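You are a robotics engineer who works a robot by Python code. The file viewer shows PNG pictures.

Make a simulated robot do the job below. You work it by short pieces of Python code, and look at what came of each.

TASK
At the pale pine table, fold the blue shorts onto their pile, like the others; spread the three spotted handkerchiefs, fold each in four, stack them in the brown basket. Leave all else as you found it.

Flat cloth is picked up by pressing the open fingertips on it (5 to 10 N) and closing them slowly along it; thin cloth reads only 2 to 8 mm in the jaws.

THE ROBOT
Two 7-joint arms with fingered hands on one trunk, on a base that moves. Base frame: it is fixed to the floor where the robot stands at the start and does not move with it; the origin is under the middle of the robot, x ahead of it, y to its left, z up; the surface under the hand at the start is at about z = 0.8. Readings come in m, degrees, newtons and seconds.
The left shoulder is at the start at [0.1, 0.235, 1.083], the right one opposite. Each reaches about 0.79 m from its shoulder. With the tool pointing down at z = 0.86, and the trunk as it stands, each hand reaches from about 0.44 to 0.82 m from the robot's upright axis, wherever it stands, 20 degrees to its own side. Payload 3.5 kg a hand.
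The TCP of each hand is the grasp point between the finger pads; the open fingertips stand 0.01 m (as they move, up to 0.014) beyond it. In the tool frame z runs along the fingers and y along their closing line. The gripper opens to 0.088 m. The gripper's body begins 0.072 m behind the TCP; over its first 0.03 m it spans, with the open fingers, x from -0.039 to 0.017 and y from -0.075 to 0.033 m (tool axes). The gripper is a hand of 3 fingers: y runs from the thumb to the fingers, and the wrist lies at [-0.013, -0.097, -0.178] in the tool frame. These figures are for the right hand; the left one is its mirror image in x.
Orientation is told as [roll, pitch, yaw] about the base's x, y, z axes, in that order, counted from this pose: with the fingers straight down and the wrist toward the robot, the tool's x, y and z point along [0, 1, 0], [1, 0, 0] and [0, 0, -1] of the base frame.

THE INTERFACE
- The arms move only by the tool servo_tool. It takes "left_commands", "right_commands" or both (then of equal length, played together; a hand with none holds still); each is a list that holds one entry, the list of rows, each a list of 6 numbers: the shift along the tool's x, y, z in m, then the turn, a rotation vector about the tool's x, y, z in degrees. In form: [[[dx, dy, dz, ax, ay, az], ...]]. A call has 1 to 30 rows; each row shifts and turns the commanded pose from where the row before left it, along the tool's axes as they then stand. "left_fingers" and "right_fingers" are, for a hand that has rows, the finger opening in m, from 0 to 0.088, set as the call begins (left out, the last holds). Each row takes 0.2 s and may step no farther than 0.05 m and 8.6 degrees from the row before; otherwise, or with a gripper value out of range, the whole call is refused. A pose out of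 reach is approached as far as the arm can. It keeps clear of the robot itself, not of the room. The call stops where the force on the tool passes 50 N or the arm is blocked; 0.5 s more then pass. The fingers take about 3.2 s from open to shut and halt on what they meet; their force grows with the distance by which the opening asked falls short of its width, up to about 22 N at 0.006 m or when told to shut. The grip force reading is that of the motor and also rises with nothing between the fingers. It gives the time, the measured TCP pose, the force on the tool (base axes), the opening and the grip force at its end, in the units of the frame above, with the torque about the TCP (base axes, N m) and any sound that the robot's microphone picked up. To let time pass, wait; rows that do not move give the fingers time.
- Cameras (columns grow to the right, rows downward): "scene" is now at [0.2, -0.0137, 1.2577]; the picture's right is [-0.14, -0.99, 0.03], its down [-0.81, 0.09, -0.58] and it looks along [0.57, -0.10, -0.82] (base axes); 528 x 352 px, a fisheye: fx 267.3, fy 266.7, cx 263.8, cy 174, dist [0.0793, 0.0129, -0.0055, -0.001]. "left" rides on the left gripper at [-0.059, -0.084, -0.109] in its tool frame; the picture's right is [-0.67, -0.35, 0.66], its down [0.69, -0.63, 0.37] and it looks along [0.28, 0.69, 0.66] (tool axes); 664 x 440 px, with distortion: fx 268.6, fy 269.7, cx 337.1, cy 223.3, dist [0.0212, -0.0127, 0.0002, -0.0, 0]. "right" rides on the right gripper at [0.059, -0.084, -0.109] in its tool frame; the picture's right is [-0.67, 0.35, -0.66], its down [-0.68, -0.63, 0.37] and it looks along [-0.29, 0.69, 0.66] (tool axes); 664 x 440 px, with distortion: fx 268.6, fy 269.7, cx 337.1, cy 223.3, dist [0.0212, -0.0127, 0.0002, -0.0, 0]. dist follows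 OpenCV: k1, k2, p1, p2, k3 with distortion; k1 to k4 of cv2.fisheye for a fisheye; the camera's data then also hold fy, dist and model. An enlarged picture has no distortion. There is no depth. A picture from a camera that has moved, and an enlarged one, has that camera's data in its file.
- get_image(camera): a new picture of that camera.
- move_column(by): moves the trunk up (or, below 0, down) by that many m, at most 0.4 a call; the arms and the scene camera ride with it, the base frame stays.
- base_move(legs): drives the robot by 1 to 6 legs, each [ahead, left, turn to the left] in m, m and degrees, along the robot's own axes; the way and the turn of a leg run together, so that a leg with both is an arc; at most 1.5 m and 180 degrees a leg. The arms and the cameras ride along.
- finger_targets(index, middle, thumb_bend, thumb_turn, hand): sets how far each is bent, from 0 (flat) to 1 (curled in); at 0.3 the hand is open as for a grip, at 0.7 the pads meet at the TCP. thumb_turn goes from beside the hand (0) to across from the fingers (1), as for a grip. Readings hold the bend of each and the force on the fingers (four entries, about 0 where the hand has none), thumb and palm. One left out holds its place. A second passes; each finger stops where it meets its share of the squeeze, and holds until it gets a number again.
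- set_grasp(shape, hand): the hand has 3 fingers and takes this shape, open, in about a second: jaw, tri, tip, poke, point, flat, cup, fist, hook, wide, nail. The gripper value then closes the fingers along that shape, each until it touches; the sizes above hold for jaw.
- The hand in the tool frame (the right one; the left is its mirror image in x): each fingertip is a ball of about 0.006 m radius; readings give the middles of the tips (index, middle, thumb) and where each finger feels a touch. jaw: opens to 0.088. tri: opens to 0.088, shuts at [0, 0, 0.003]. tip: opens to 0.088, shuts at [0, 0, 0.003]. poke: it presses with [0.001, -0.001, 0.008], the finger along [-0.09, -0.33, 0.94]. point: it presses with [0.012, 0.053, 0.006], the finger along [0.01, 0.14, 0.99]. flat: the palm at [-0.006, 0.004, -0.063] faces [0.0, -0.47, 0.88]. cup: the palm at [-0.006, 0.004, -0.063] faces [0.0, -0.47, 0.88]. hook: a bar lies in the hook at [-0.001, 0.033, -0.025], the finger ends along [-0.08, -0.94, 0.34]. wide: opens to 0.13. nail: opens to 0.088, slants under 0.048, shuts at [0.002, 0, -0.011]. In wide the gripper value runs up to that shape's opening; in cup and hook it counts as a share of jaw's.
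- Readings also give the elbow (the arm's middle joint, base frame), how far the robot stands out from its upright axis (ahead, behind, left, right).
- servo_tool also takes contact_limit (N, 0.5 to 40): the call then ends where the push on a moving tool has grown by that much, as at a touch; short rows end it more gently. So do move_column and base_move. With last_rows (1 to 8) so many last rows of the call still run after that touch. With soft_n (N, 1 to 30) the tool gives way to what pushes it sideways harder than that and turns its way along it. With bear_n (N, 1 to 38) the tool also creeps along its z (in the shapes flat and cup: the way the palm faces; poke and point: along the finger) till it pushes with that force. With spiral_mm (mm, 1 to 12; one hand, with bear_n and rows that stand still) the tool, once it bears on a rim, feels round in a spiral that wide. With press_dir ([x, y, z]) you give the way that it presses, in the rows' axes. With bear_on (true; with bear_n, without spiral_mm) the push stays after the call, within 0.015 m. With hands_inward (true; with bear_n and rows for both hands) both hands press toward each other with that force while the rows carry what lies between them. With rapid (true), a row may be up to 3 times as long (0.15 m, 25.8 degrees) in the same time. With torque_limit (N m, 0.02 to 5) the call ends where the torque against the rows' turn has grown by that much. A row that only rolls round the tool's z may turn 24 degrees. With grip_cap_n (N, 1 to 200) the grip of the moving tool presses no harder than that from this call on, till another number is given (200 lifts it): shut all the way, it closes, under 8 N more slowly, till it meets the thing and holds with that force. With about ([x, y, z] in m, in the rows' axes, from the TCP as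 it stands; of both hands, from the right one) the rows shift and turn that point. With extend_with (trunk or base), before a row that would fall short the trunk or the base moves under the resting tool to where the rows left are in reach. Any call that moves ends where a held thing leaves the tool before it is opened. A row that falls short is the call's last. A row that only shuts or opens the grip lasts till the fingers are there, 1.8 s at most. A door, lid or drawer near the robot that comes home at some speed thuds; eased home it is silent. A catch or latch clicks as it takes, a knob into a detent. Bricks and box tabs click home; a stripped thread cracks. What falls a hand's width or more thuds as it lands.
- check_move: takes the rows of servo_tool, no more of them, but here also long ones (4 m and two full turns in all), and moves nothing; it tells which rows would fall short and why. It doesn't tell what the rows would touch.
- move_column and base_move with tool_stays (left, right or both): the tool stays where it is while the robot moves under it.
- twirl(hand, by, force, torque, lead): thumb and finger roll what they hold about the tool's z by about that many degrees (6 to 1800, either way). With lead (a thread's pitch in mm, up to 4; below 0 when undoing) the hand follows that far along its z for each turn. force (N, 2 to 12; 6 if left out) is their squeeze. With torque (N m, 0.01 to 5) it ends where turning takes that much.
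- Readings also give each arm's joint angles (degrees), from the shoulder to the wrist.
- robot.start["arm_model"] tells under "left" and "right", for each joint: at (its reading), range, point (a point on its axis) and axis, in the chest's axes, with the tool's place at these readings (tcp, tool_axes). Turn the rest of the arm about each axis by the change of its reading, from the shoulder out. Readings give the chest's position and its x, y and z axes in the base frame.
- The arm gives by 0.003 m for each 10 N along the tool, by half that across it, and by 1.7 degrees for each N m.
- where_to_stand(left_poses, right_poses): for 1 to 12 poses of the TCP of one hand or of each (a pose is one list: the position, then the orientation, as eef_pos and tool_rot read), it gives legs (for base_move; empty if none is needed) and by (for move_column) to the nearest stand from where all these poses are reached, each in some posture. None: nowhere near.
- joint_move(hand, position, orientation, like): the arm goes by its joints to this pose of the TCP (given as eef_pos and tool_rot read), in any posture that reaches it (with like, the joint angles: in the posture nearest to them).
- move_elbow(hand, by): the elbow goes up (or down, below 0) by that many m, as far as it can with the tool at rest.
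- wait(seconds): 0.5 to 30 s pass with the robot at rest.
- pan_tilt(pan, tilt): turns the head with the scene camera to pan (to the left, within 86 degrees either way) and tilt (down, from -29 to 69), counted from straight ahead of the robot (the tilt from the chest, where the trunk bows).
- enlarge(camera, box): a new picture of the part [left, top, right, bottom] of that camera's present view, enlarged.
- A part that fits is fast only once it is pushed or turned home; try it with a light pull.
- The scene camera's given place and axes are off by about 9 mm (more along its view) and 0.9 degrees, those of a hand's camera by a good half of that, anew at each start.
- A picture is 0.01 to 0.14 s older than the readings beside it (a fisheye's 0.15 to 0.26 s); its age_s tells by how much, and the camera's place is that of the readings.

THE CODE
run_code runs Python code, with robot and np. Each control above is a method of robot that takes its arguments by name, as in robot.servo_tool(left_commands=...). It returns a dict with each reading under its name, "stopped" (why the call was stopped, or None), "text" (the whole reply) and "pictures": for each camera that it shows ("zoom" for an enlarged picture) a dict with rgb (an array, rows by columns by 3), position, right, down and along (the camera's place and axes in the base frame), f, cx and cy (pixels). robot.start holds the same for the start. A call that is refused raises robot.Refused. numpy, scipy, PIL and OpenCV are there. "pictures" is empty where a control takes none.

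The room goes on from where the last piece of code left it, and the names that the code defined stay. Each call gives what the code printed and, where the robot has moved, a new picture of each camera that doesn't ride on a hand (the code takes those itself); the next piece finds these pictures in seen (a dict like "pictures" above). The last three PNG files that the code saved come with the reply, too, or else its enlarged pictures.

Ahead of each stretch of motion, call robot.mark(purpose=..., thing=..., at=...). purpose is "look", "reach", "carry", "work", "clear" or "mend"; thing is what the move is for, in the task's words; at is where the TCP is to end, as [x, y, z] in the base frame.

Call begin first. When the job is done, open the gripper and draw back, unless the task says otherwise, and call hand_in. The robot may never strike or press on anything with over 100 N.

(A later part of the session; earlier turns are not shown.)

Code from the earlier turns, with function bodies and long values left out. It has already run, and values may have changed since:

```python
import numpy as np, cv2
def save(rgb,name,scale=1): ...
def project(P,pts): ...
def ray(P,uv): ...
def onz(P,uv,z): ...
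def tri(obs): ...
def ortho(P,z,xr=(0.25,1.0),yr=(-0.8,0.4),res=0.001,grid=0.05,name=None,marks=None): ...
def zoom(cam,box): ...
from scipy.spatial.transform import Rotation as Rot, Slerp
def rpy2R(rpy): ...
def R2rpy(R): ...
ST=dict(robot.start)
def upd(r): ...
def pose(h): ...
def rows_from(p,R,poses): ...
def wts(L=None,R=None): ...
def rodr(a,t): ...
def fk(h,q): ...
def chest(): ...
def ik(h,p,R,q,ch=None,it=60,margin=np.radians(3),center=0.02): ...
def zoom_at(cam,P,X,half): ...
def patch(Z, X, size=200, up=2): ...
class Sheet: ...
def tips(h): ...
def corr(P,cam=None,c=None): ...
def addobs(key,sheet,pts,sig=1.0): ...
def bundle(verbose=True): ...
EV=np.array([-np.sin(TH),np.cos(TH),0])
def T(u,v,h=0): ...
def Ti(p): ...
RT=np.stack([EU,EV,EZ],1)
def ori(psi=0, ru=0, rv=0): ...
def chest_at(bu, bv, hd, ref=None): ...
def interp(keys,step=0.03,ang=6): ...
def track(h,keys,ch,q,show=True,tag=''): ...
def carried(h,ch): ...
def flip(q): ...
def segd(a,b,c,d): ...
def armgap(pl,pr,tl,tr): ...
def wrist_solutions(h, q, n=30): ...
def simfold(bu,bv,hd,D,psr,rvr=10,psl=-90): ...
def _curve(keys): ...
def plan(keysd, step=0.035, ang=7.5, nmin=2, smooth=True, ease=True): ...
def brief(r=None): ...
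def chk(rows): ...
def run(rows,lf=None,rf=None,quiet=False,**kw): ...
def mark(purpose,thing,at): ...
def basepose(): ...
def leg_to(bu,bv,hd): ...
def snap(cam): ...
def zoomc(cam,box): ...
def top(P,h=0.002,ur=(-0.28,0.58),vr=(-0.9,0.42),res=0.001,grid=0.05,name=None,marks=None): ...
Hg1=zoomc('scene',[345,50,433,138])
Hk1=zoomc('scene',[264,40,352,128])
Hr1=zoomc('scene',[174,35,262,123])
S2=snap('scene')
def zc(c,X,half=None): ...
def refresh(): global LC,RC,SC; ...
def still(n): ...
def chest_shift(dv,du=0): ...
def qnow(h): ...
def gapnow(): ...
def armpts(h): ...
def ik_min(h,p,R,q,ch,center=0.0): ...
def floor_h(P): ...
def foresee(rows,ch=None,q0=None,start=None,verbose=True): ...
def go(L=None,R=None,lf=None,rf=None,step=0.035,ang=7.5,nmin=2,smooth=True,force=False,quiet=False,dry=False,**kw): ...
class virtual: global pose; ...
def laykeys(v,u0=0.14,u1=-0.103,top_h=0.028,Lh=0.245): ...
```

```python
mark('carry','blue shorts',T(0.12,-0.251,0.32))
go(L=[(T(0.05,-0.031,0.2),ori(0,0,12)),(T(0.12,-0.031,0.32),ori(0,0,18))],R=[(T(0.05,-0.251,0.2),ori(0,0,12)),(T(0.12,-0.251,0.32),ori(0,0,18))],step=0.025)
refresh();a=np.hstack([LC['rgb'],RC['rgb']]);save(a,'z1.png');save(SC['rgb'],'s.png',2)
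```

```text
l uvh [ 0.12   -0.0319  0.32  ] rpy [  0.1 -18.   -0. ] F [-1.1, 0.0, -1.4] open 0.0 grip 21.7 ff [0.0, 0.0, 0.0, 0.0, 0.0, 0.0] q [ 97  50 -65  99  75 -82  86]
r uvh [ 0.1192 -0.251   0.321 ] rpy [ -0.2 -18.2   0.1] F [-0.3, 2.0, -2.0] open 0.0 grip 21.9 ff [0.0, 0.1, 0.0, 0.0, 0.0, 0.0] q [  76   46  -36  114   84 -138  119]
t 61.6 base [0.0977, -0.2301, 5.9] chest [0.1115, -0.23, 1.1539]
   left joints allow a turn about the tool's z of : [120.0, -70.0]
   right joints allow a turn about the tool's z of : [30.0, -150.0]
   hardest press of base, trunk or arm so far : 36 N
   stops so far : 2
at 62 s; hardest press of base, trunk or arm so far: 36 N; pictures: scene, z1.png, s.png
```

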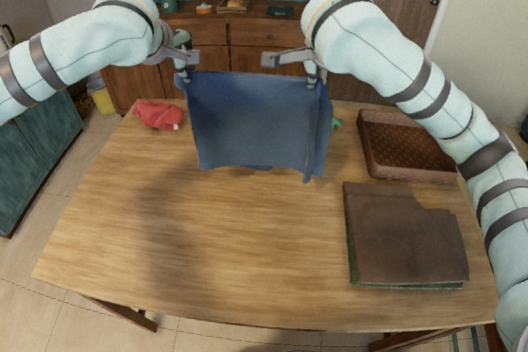

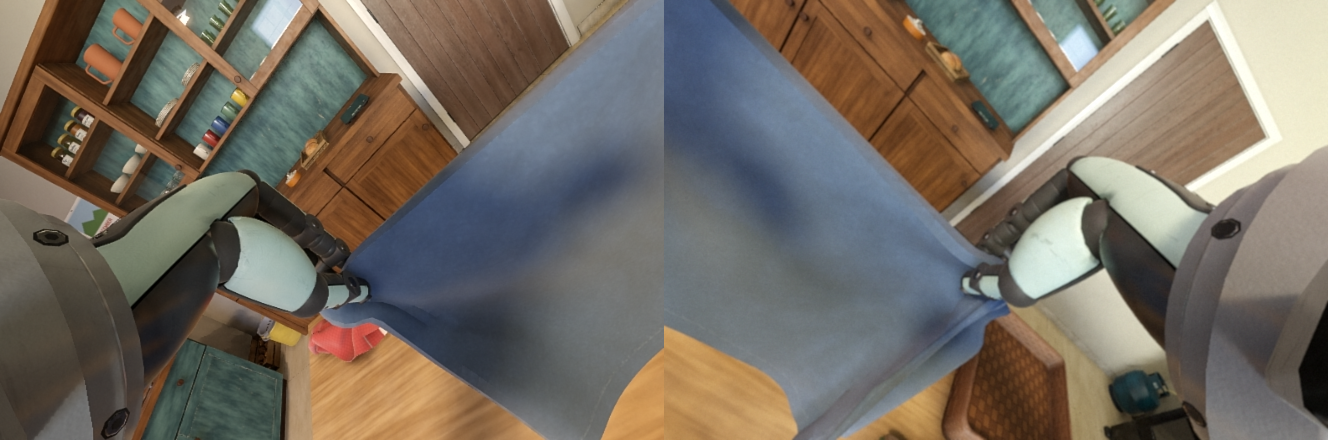

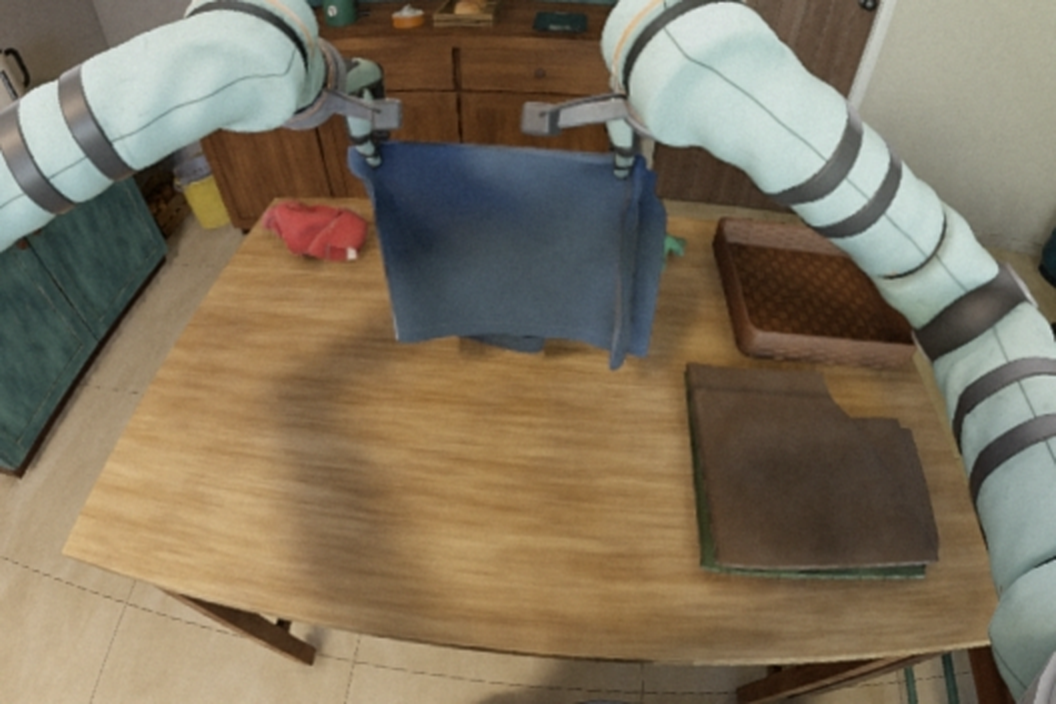

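```python
Z1=zoomc('scene',[408,240,528,352]);Z2=zoomc('scene',[180,60,350,200])
save(np.hstack([Z1['rgb'],Z2['rgb']]),'z1.png',1.4)
Z3=zoomc('scene',[340,160,490,310])
top(Z3,h=0.026,ur=(-0.2,0.25),vr=(-0.8,-0.3),res=0.0006,name='o.png')
save(S2['rgb'][240:,400:],'z2.png',5)
print(Ti(SC['position']))
for uv in [(492,328),(498,350),(457,340),(476,340)]:
    print(uv,[Ti(onz(SC,uv,z))[0][:2] for z in(0,0.45,0.75)])
```

```text
[-0.3043 -0.2039  0.5459]
(492, 328) [array([-0.1288, -1.4641]), array([-0.1875, -1.0425]), array([-0.2267, -0.7613])]
(498, 350) [array([-0.2541, -1.4731]), array([-0.2709, -1.0484]), array([-0.2821, -0.7653])]
(457, 340) [array([-0.1661, -1.2077]), array([-0.2123, -0.8718]), array([-0.2431, -0.6479])]
(476, 340) [array([-0.1801, -1.3325]), array([-0.2216, -0.9549]), array([-0.2493, -0.7031])]
at 65 s; hardest press of base, trunk or arm so far: 36 N; pictures: z1.png, o.png, z2.png
```

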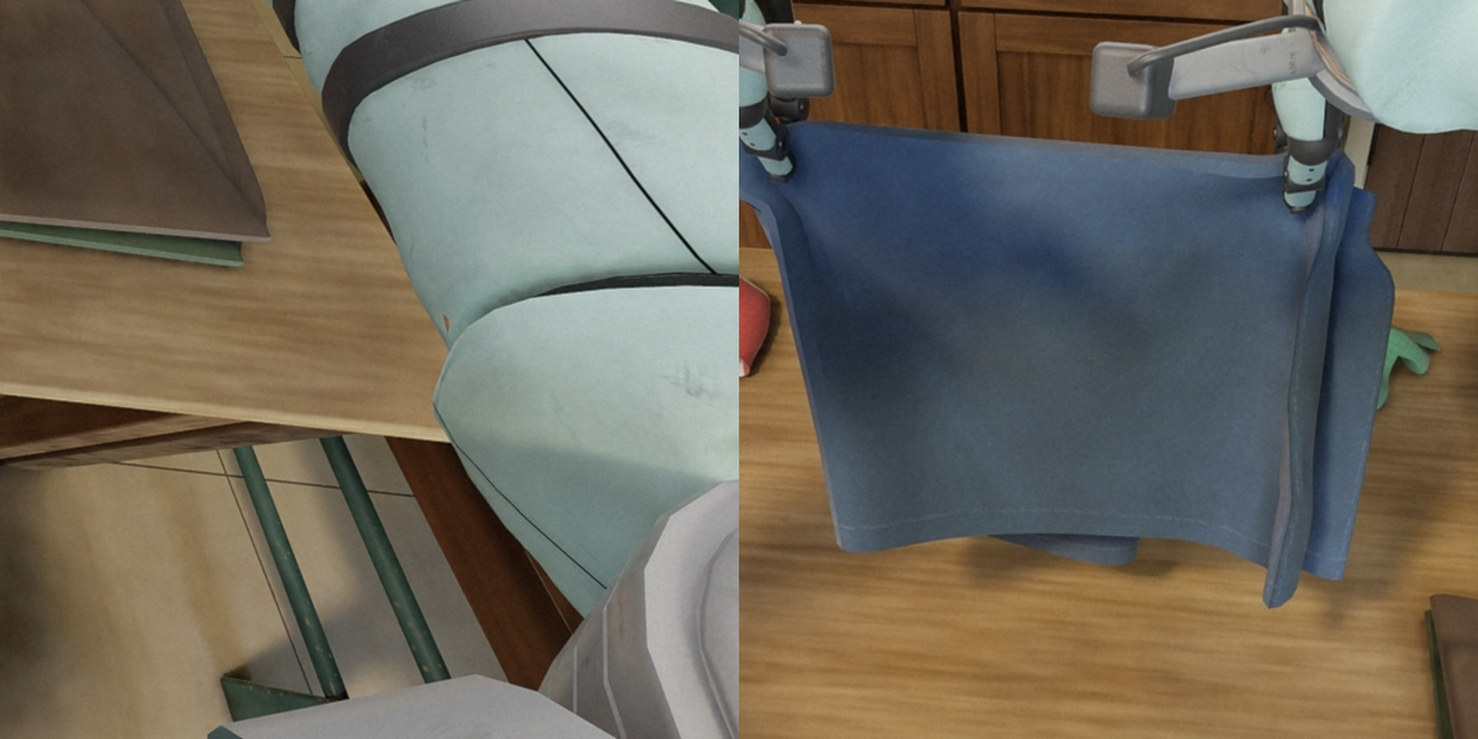

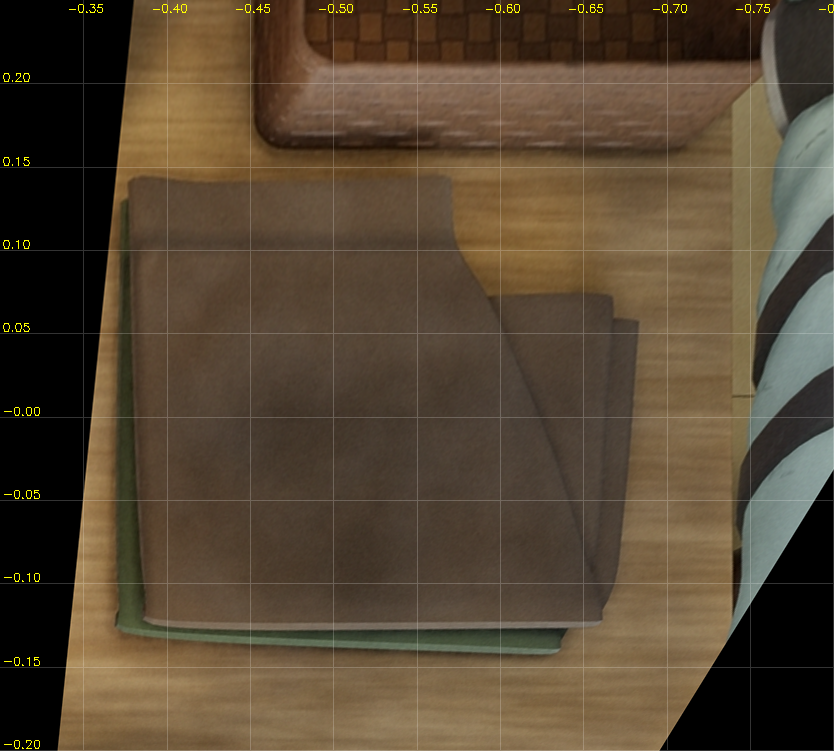

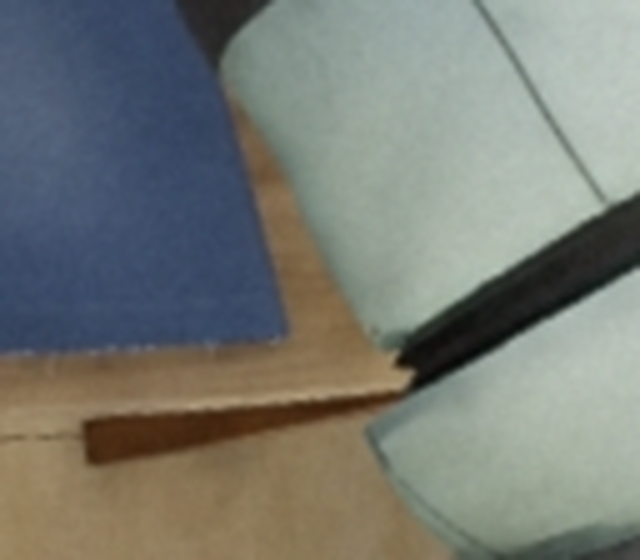

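```python
def onu(P,uv,u):
    d=ray(P,uv)[0];c=Ti(P['position']);dd=RT.T@d;return c+dd*(u-c[0])/dd[0]
print([onu(SC,np.array(p)/2,0.13) for p in[(535,351),(400,341),(500,336),(645,357)]])
mark('carry','blue shorts',T(0.14,-0.66,0.31))
r=upd(robot.base_move(legs=[leg_to(-0.555,-0.50,0)]));brief(r);print(basepose())
go(L=[(T(0.138,-0.44,0.305),ori(0,0,15))],R=[(T(0.138,-0.661,0.305),ori(0,0,15))],step=0.018)
refresh();save(np.hstack([LC['rgb'],RC['rgb']]),'z1.png');save(SC['rgb'],'s.png',2)
```

```text
[array([ 0.13  , -0.1816,  0.0423]), array([ 0.13  , -0.0085,  0.0418]), array([ 0.13  , -0.1383,  0.0653]), array([ 0.13  , -0.3186,  0.0466])]
l uvh [ 0.0568 -0.4457  0.3198] rpy [  0.1 -18.1 -13. ] F [-0.4, 0.4, 0.0] open 0.0 grip 21.5 ff [0.1, 0.0, 0.1, 0.0, 0.0, 0.1] q [ 96  50 -65  99  75 -82  87]
r uvh [ 0.0069 -0.6593  0.3205] rpy [  0.1 -18.2 -13. ] F [-0.2, 1.8, -0.4] open 0.0 grip 21.7 ff [0.0, 0.0, 0.1, 0.0, 0.0, 0.0] q [  75   46  -36  114   84 -138  119]
t 67.9 base [-0.0298, -0.4967, -7.3] chest [-0.0141, -0.4982, 1.1539]
   hardest press of base, trunk or arm so far : 36 N
   stops so far : 2
(array([-0.5561, -0.5031]), np.float64(-0.14999999999999947))
l uvh [ 0.1381 -0.4401  0.3051] rpy [  0.1 -15.   -0.3] F [-1.0, -1.9, -1.6] open 0.0 grip 21.9 ff [0.0, 0.1, 0.0, 0.0, 0.1, 0.1] q [ 99  38 -67  72  74 -83  84]
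r uvh [ 0.1379 -0.6602  0.3052] rpy [ -0.1 -14.9  -0. ] F [-1.3, 2.8, -1.7] open 0.0 grip 22.2 ff [0.0, 0.0, 0.0, 0.0, 0.1, 0.0] q [ 79  39 -34  79  64 -96  69]
t 70.6 base [-0.0298, -0.4966, -7.3] chest [-0.0132, -0.4982, 1.1539]
   left joints allow a turn about the tool's z of : [80.0, -60.0]
   right joints allow a turn about the tool's z of : [80.0, -80.0]
   hardest press of base, trunk or arm so far : 36 N
   stops so far : 2
at 71 s; hardest press of base, trunk or arm so far: 36 N; pictures: scene, z1.png, s.png
```

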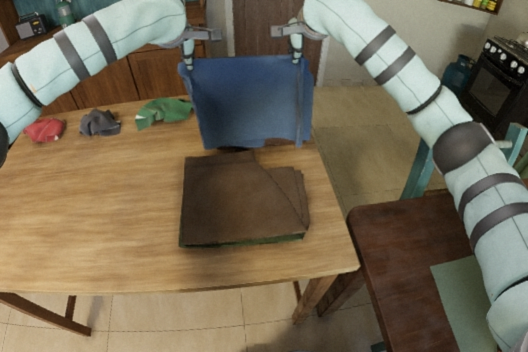

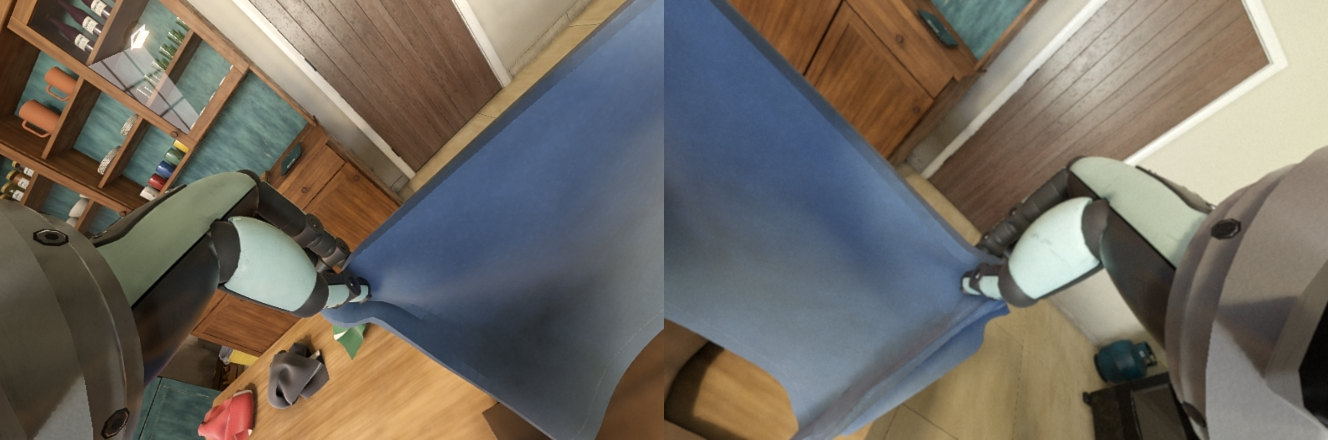

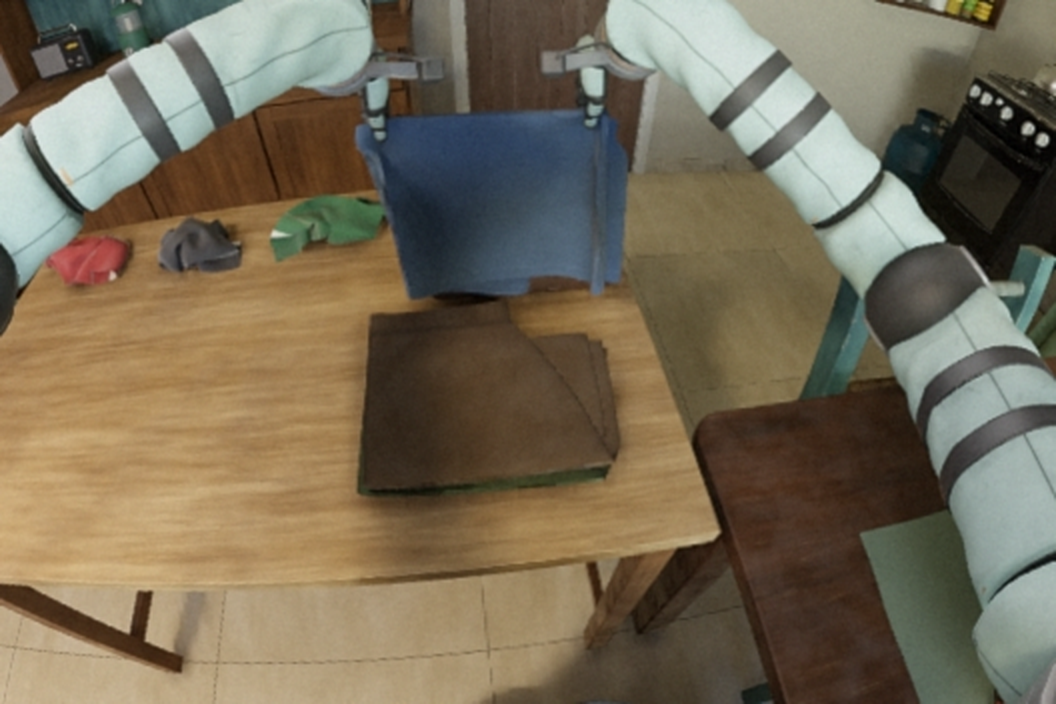

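```python
for uv in [(700,420),(725,535),(778,700),(890,388),(945,510),(990,700)]:
    print(uv,[Ti(onz(SC,np.array(uv)/2,z))[0][:2] for z in(0.70,0.75,0.80)])
print('leg',Ti(onz(SC,np.array((636,632))/2,0)),ST['stands out'])
Z1=zoomc('scene',[340,170,528,352]);save(Z1['rgb'],'z1.png',1.5)
Z2=zoomc('scene',[165,40,335,260]);save(Z2['rgb'],'z2.png',1.8)
print([onu(SC,np.array(p)/2,0.145) for p in[(520,294),(412,298),(598,294)]])
kL=[(T(0.136,-0.44,0.275),ori(0,0,15)),(T(0.105,-0.438,0.24),ori(0,0,16)),(T(0.07,-0.418,0.21),ori(0,0,17)),(T(0.01,-0.415,0.165),ori(0,0,20)),(T(-0.075,-0.415,0.09),ori(0,0,24)),(T(-0.103,-0.415,0.058),ori(0,0,25))]
kR=[(p-0.221*EV,R) for p,R in kL]
go(L=kL,R=kR,step=0.018,dry=True)
```

```text
(700, 420) [array([-0.0112, -0.8375]), array([-0.0409, -0.8127]), array([-0.0706, -0.788 ])]
(725, 535) [array([-0.1904, -0.8137]), array([-0.2062, -0.7907]), array([-0.222 , -0.7678])]
(778, 700) [array([-0.4042, -0.8144]), array([-0.4035, -0.7914]), array([-0.4027, -0.7684])]
(890, 388) [array([-0.0066, -1.2062]), array([-0.0367, -1.1529]), array([-0.0668, -1.0995])]
(945, 510) [array([-0.2351, -1.1775]), array([-0.2475, -1.1264]), array([-0.2598, -1.0753])]
(990, 700) [array([-0.5034, -1.1068]), array([-0.4949, -1.0611]), array([-0.4865, -1.0155])]
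leg [[-0.1743 -0.8318 -0.799 ]] [0.72, 0.23, 0.36, 0.41]
[array([ 0.145 , -0.589 ,  0.0361]), array([ 0.145 , -0.4404,  0.0469]), array([ 0.145 , -0.7019,  0.0236])]
foresee {'left': {'arm': 0.188, 'cam': 0.121, 'err': np.float64(0.0), 'q': [63, 44, -86, 127, 32, -115, 139], 'elb': [-0.25, -0.12, 0.24]}, 'right': {'arm': 0.189, 'cam': 0.121, 'err': np.float64(0.0), 'q': [31, 44, -54, 130, 15, -98, 104], 'elb': [-0.36, -0.92, 0.15]}} gap 0.058
24 rows: every row is in reach
at 71 s; hardest press of base, trunk or arm so far: 36 N; pictures: scene, z1.png, z2.png
```

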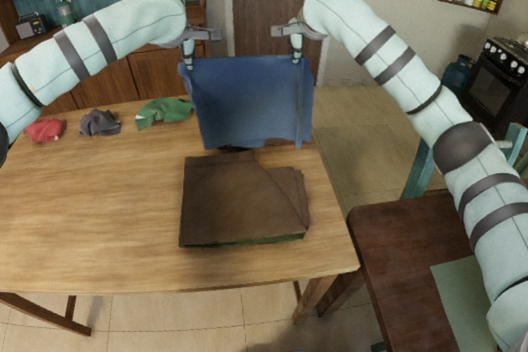

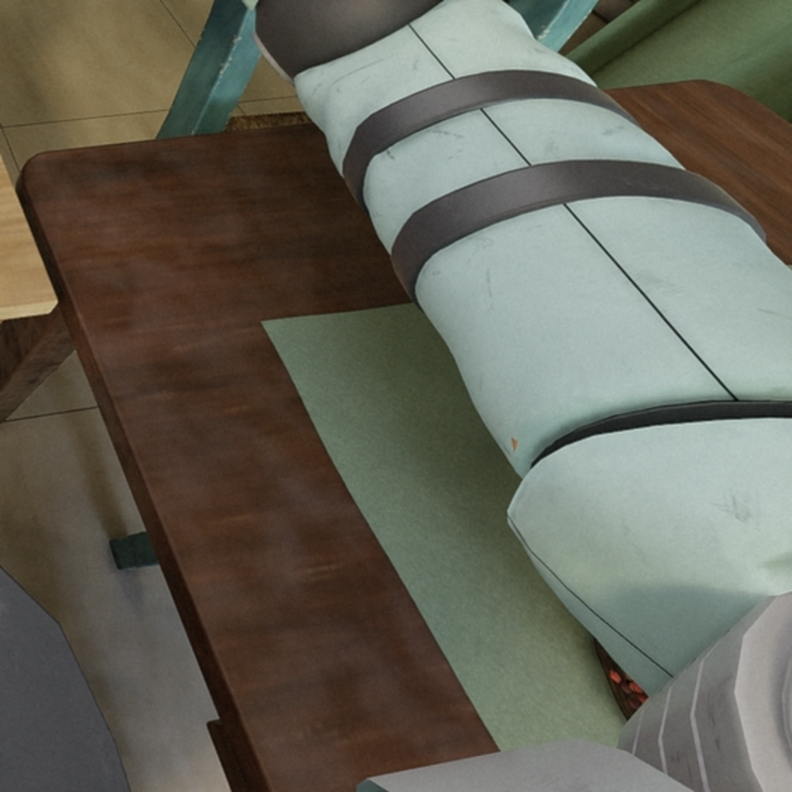

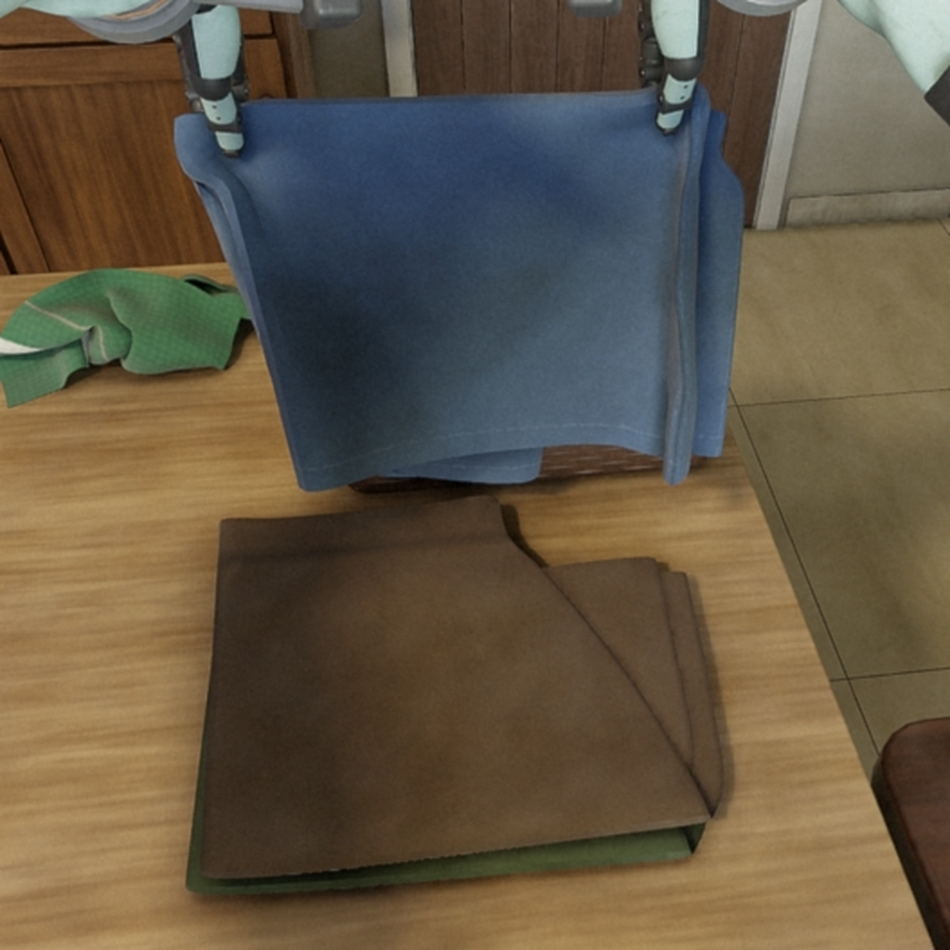

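```python
mark('work','blue shorts',kR[-1][0])
go(L=kL[:4],R=kR[:4],step=0.016)
refresh();save(np.hstack([LC['rgb'],RC['rgb']]),'z1.png');save(zoomc('scene',[150,70,350,270])['rgb'],'z2.png',1.8)
```

```text
l uvh [ 0.0097 -0.415   0.1648] rpy [ -0.3 -20.    0.4] F [0.7, -2.2, -0.1] open 0.0 grip 21.3 ff [0.0, 0.0, 0.0, 0.0, 0.0, 0.0] q [ 81  49 -75 114  53 -95 120]
r uvh [ 0.0097 -0.6355  0.1645] rpy [  0.1 -20.1  -0. ] F [1.7, 2.0, 1.0] open 0.0 grip 22.3 ff [0.0, 0.0, 0.0, 0.0, 0.0, 0.1] q [  52   42  -40  116   46 -102   92]
t 75.0 base [-0.0298, -0.4966, -7.3] chest [-0.0147, -0.4976, 1.1544]
   left joints allow a turn about the tool's z of : [60.0, -40.0]
   right joints allow a turn about the tool's z of : [90.0, -300.0]
   hardest press of base, trunk or arm so far : 36 N
   stops so far : 2
at 75 s; hardest press of base, trunk or arm so far: 36 N; pictures: scene, z1.png, z2.png
```

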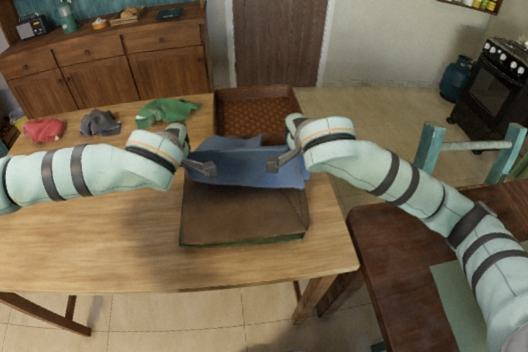

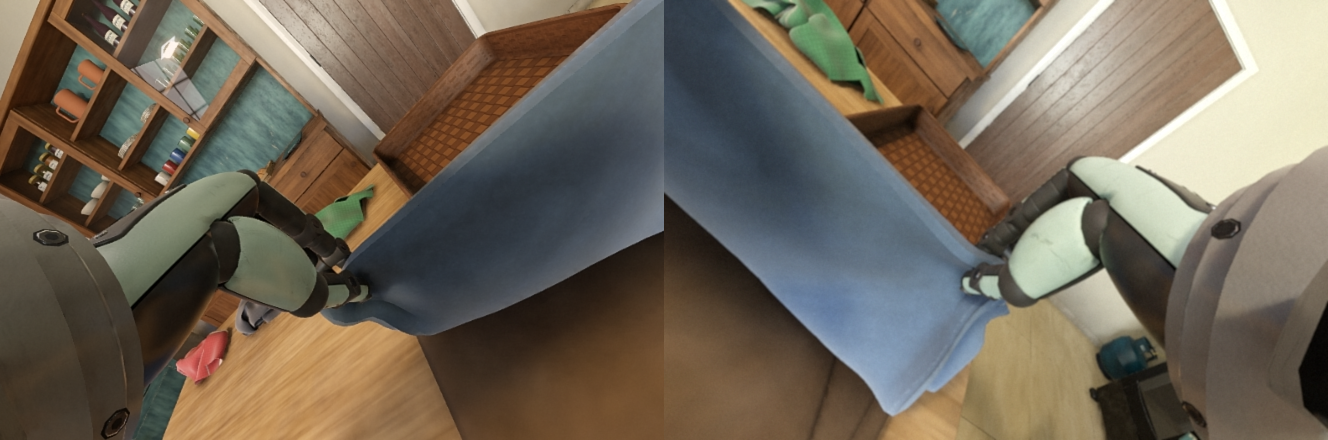

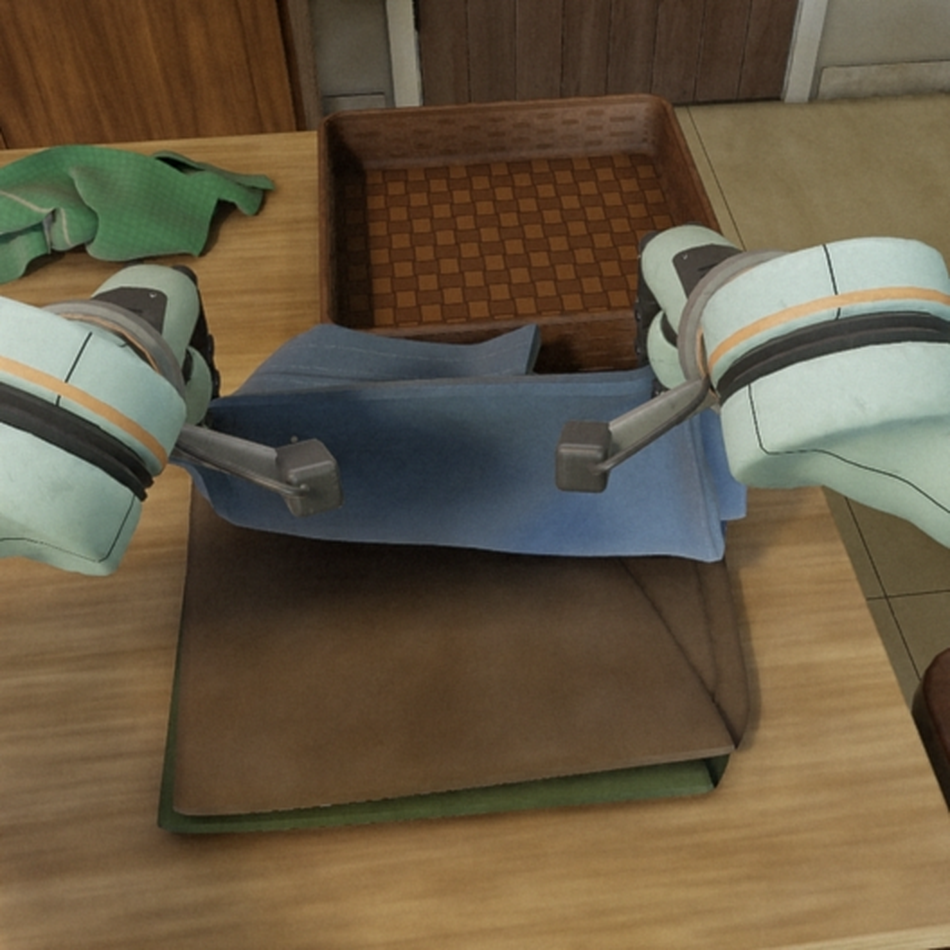

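```python
kL2=[(T(-0.055,-0.415,0.125),ori(0,0,23)),(T(-0.104,-0.415,0.064),ori(0,0,25))];kR2=[(p-0.221*EV,R) for p,R in kL2]
go(L=kL2,R=kR2,step=0.016)
refresh();save(np.hstack([LC['rgb'],RC['rgb']]),'z1.png');Z=zoomc('scene',[150,90,350,290]);save(Z['rgb'],'z2.png',1.8)
top(Z,h=0.04,ur=(-0.2,0.25),vr=(-0.8,-0.3),res=0.0006,name='o.png')
```

```text
l uvh [-0.1043 -0.4149  0.0645] rpy [  0.2 -25.2  -0.1] F [1.4, -4.2, 1.1] open 0.0 grip 22.3 ff [0.0, 0.1, 0.0, 0.1, 0.0, 0.0] q [  64   44  -86  128   34 -116  141]
r uvh [-0.1043 -0.6363  0.0649] rpy [ -0.1 -24.8  -0.1] F [1.1, 3.9, 0.7] open 0.0 grip 22.4 ff [0.0, 0.0, 0.0, 0.1, 0.0, 0.1] q [  31   43  -53  131   17 -100  103]
t 78.1 base [-0.0298, -0.4966, -7.3] chest [-0.0154, -0.4978, 1.1543]
   left joints allow a turn about the tool's z of : [210.0, -70.0]
   right joints allow a turn about the tool's z of : [70.0, -110.0]
   hardest press of base, trunk or arm so far : 36 N
   stops so far : 2
at 78 s; hardest press of base, trunk or arm so far: 36 N; pictures: scene, z1.png, z2.png, o.png
```

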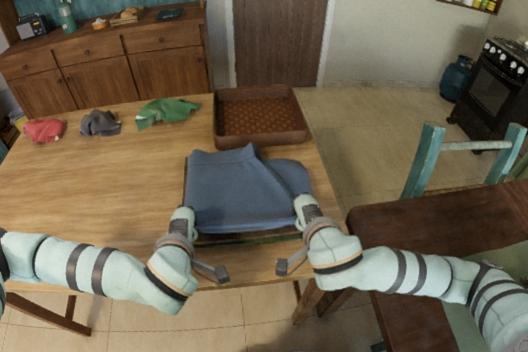

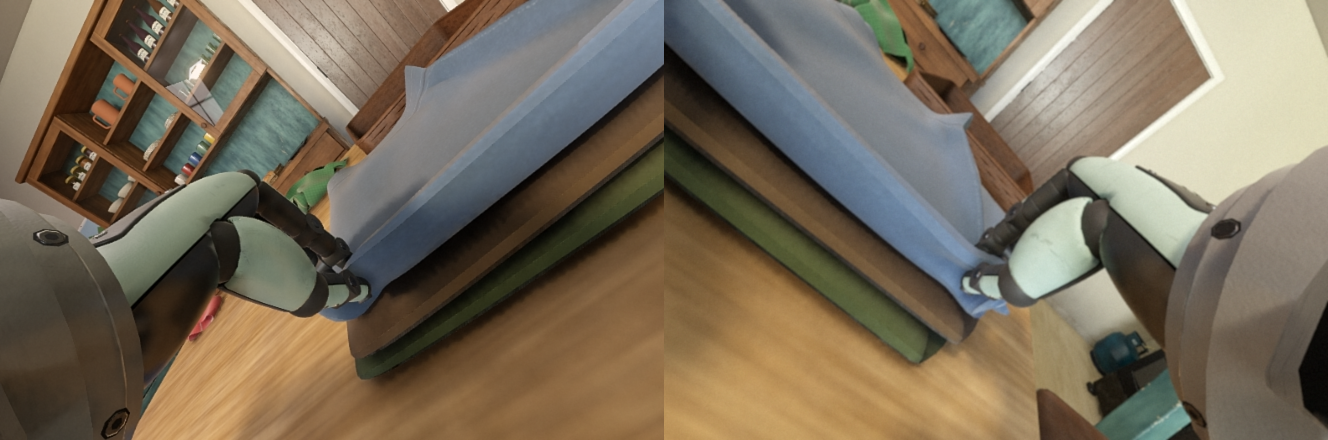

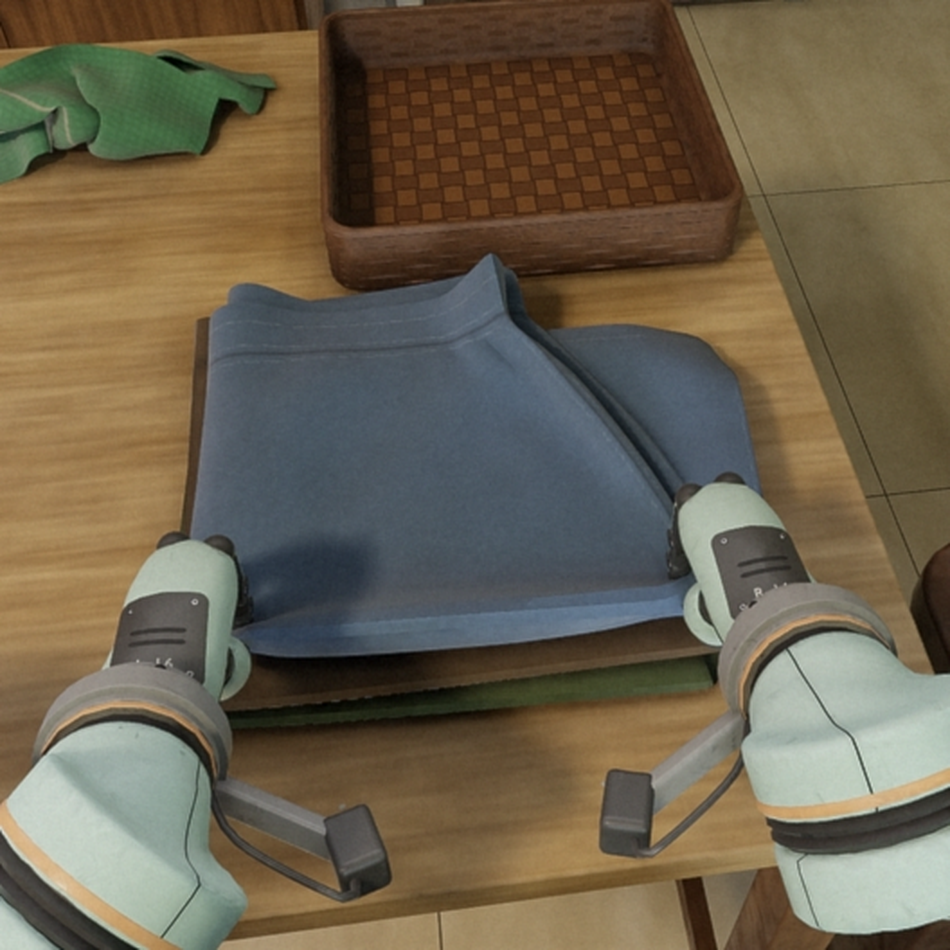

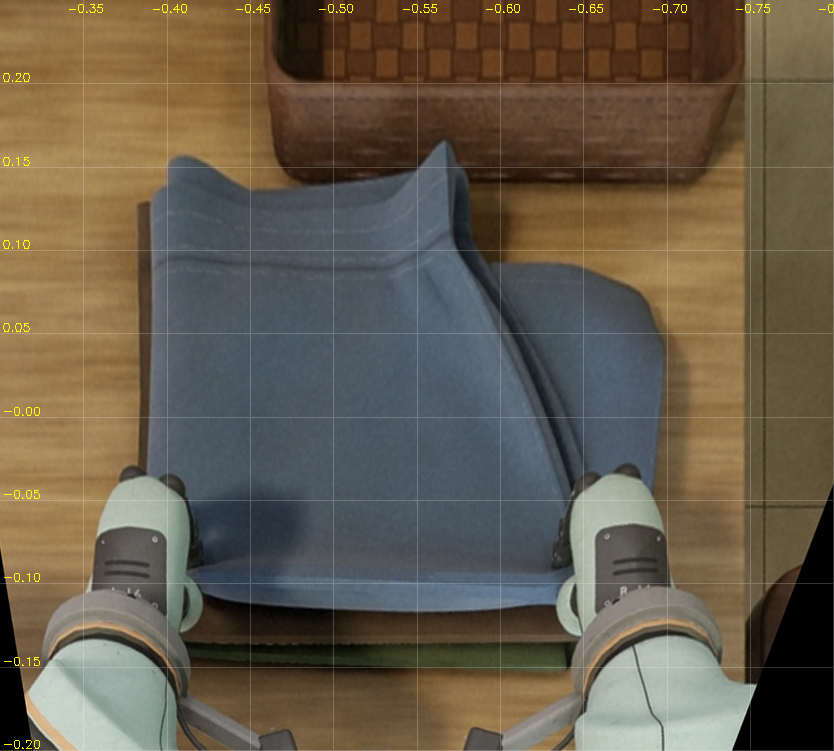

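```python
mark('work','blue shorts',T(-0.118,-0.63,0.055))
go(L=[(T(-0.119,-0.408,0.055),ori(0,0,27))],R=[(T(-0.119,-0.628,0.053),ori(0,0,27))],step=0.008,quiet=True)
mark('clear','blue shorts',T(-0.13,-0.63,0.13))
run({'left':still(5),'right':still(5)},lf=0.032,rf=0.032,quiet=True)
go(L=[(T(-0.135,-0.408,0.085),ori(0,0,24)),(T(-0.11,-0.39,0.15),ori(-8,0,12))],R=[(T(-0.135,-0.628,0.085),ori(0,0,24)),(T(-0.11,-0.64,0.15),ori(8,0,12))],step=0.03)
refresh();save(np.hstack([LC['rgb'],RC['rgb']]),'z1.png');Z=zoomc('scene',[150,90,350,290]);save(Z['rgb'],'z2.png',1.8)
top(Z,h=0.04,ur=(-0.2,0.25),vr=(-0.8,-0.3),res=0.0006,name='o.png')
```

```text
l uvh [-0.1097 -0.3898  0.1488] rpy [  1.9 -12.   -8. ] F [-0.3, -0.6, 0.2] open 0.0337 grip 0.0 ff [0.1, 0.1, 0.0, 0.0, 0.1, 0.0] q [  74   59  -72  137   62 -105  122]
r uvh [-0.1101 -0.6402  0.149 ] rpy [ -1.9 -12.2   8. ] F [-0.7, -0.5, -0.6] open 0.033 grip 0.0 ff [0.0, 0.1, 0.0, 0.0, 0.0, 0.0] q [  39   42  -34  138   60 -121   95]
t 83.3 base [-0.0298, -0.4966, -7.3] chest [-0.0154, -0.4976, 1.154]
   left joints allow a turn about the tool's z of : [320.0, -30.0]
   right joints allow a turn about the tool's z of : [30.0, -320.0]
   hardest press of base, trunk or arm so far : 36 N
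   stops so far : 2
at 83 s; hardest press of base, trunk or arm so far: 36 N; pictures: scene, z1.png, z2.png, o.png
```

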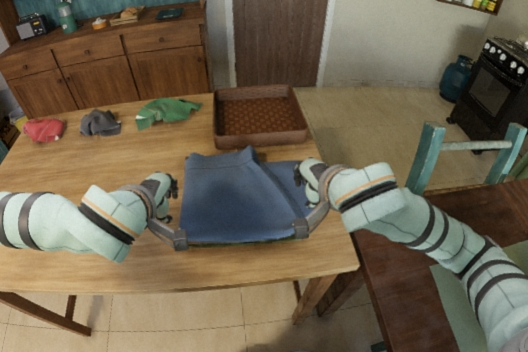

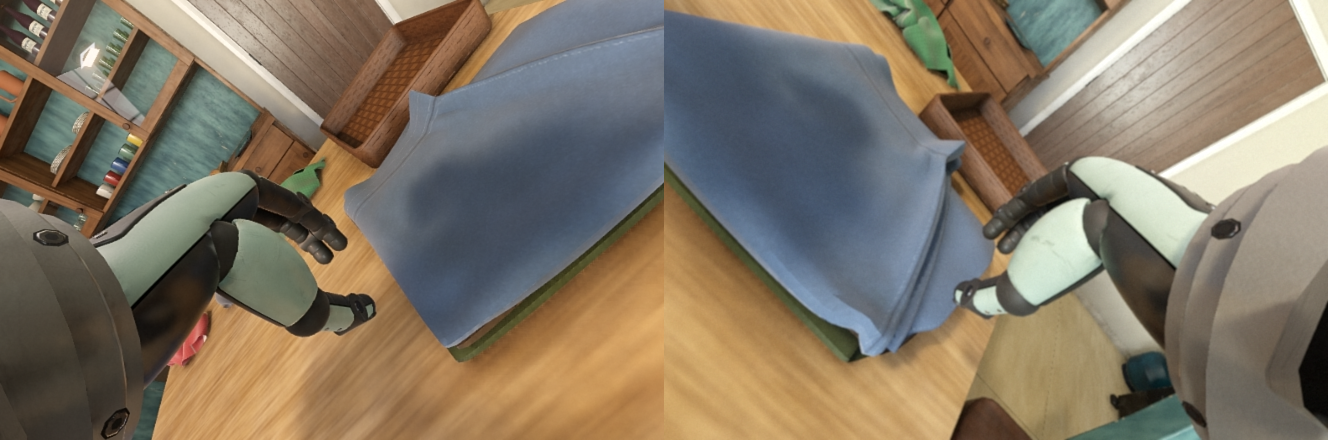

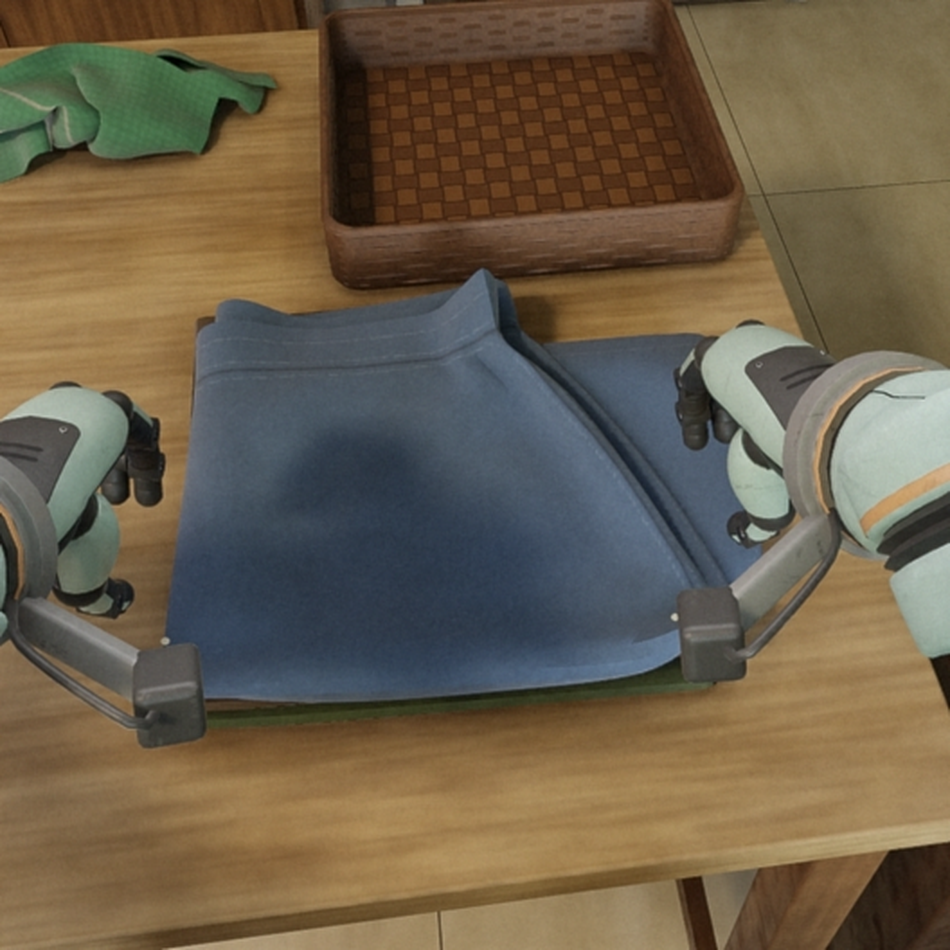

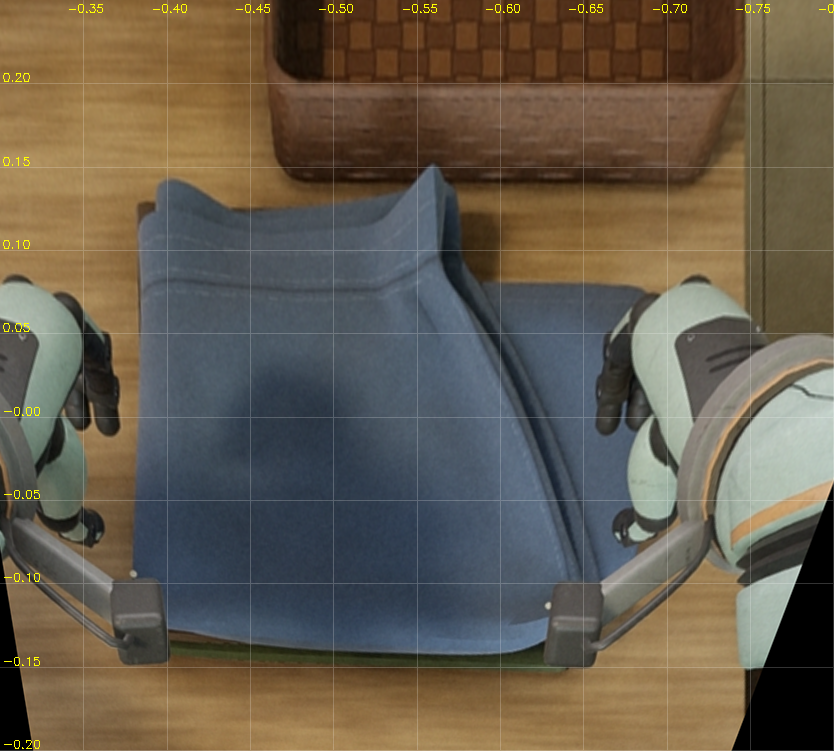

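```python
X=T(0.11,-0.56,0.06)
save(np.hstack([zc('s',X,44)['rgb'][44:484],zc('r',X,56)['rgb'][:,100:560],zc('l',X,56)['rgb'][:,100:560]]),'z1.png')
Hr2=zc('s',T(0.40,0.23,0.03));Hk2=zc('s',T(0.39,-0.03,0.03));Hg2=zc('s',T(0.39,-0.3,0.03))
save(np.vstack([cv2.resize(h['rgb'][130:400],None,fx=1.6,fy=1.6,interpolation=cv2.INTER_CUBIC) for h in (Hr2,Hk2,Hg2)]),'z2.png')
save(np.vstack([cv2.resize(h['rgb'][110:420],None,fx=1.6,fy=1.6,interpolation=cv2.INTER_CUBIC) for h in (Hr1,Hk1,Hg1)]),'z3.png')
Bk2=zoomc('scene',[205,70,315,180])
```

```text
Traceback (most recent call last):
  File "code44", line 3, in <module>
    save(np.hstack([zc('s',X,44)['rgb'][44:484],zc('r',X,56)['rgb'][:,100:560],zc('l',X,56)['rgb'][:,100:560]]),'z1.png')
         ~~~~~~~~~^^^^^^^^^^^^^^^^^^^^^^^^^^^^^^^^^^^^^^^^^^^^^^^^^^^^^^^^^^^^^^^^^^^^^^^^^^^^^^^^^^^^^^^^^^^^^
ValueError: all the input array dimensions except for the concatenation axis must match exactly, but along dimension 0, the array at index 0 has size 440 and the array at index 1 has size 441
at 83 s; hardest press of base, trunk or arm so far: 36 N; pictures: 274_zoom.png, 275_zoom.png, 276_zoom.png
```

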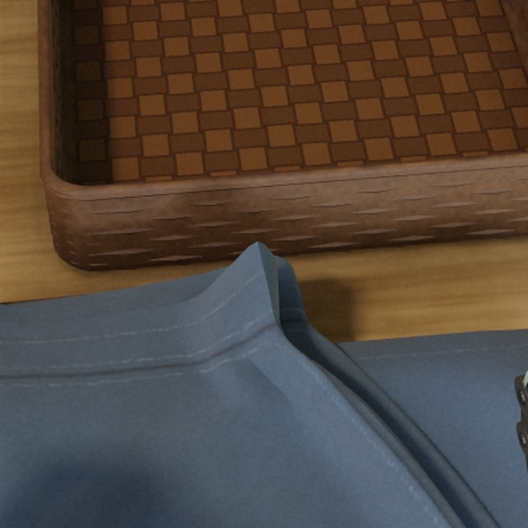

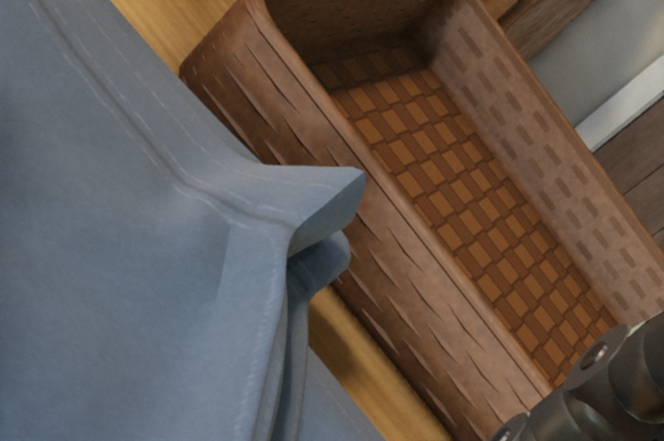

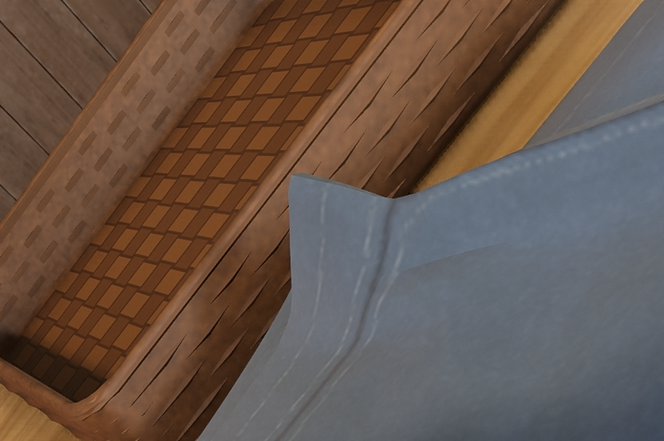

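```python
def hs(ims):
    H=max(i.shape[0] for i in ims);return np.hstack([np.pad(i,((0,H-i.shape[0]),(0,0),(0,0))) for i in ims])
def vs(ims):
    W=max(i.shape[1] for i in ims);return np.vstack([np.pad(i,((0,0),(0,W-i.shape[1]),(0,0))) for i in ims])
def crop(Z,X,w=400,h=260,s=1.8,gain=1.0):
    uv=project(Z,X)[0];M=np.float32([[s,0,-s*(uv[0]-w/2)],[0,s,-s*(uv[1]-h/2)]])
    im=cv2.warpAffine(np.ascontiguousarray(Z['rgb']).astype(np.uint8),M,(int(w*s),int(h*s)),flags=cv2.INTER_CUBIC)
    return np.clip(im.astype(float)*gain,0,255).astype(np.uint8)
HC={'r':T(0.40,0.23,0.025),'k':T(0.385,-0.035,0.025),'g':T(0.385,-0.30,0.025)}
Hr2,Hk2,Hg2=[zc('s',HC[k]) for k in 'rkg'];Bk2=zoomc('scene',[205,70,315,180])
save(vs([hs([crop(a,HC[k],440,270,1.7,g),crop(b,HC[k],440,270,1.7,g)]) for k,a,b,g in(('r',Hr1,Hr2,1.1),('k',Hk1,Hk2,1.6),('g',Hg1,Hg2,1.2))]),'z2.png')
Hg2l=zc('l',HC['g'],56);Hg2r=zc('r',HC['g'],56);save(hs([Hg2l['rgb'],Hg2r['rgb']]),'z1.png')
```

```text
at 83 s; hardest press of base, trunk or arm so far: 36 N; pictures: z2.png, z1.png
```

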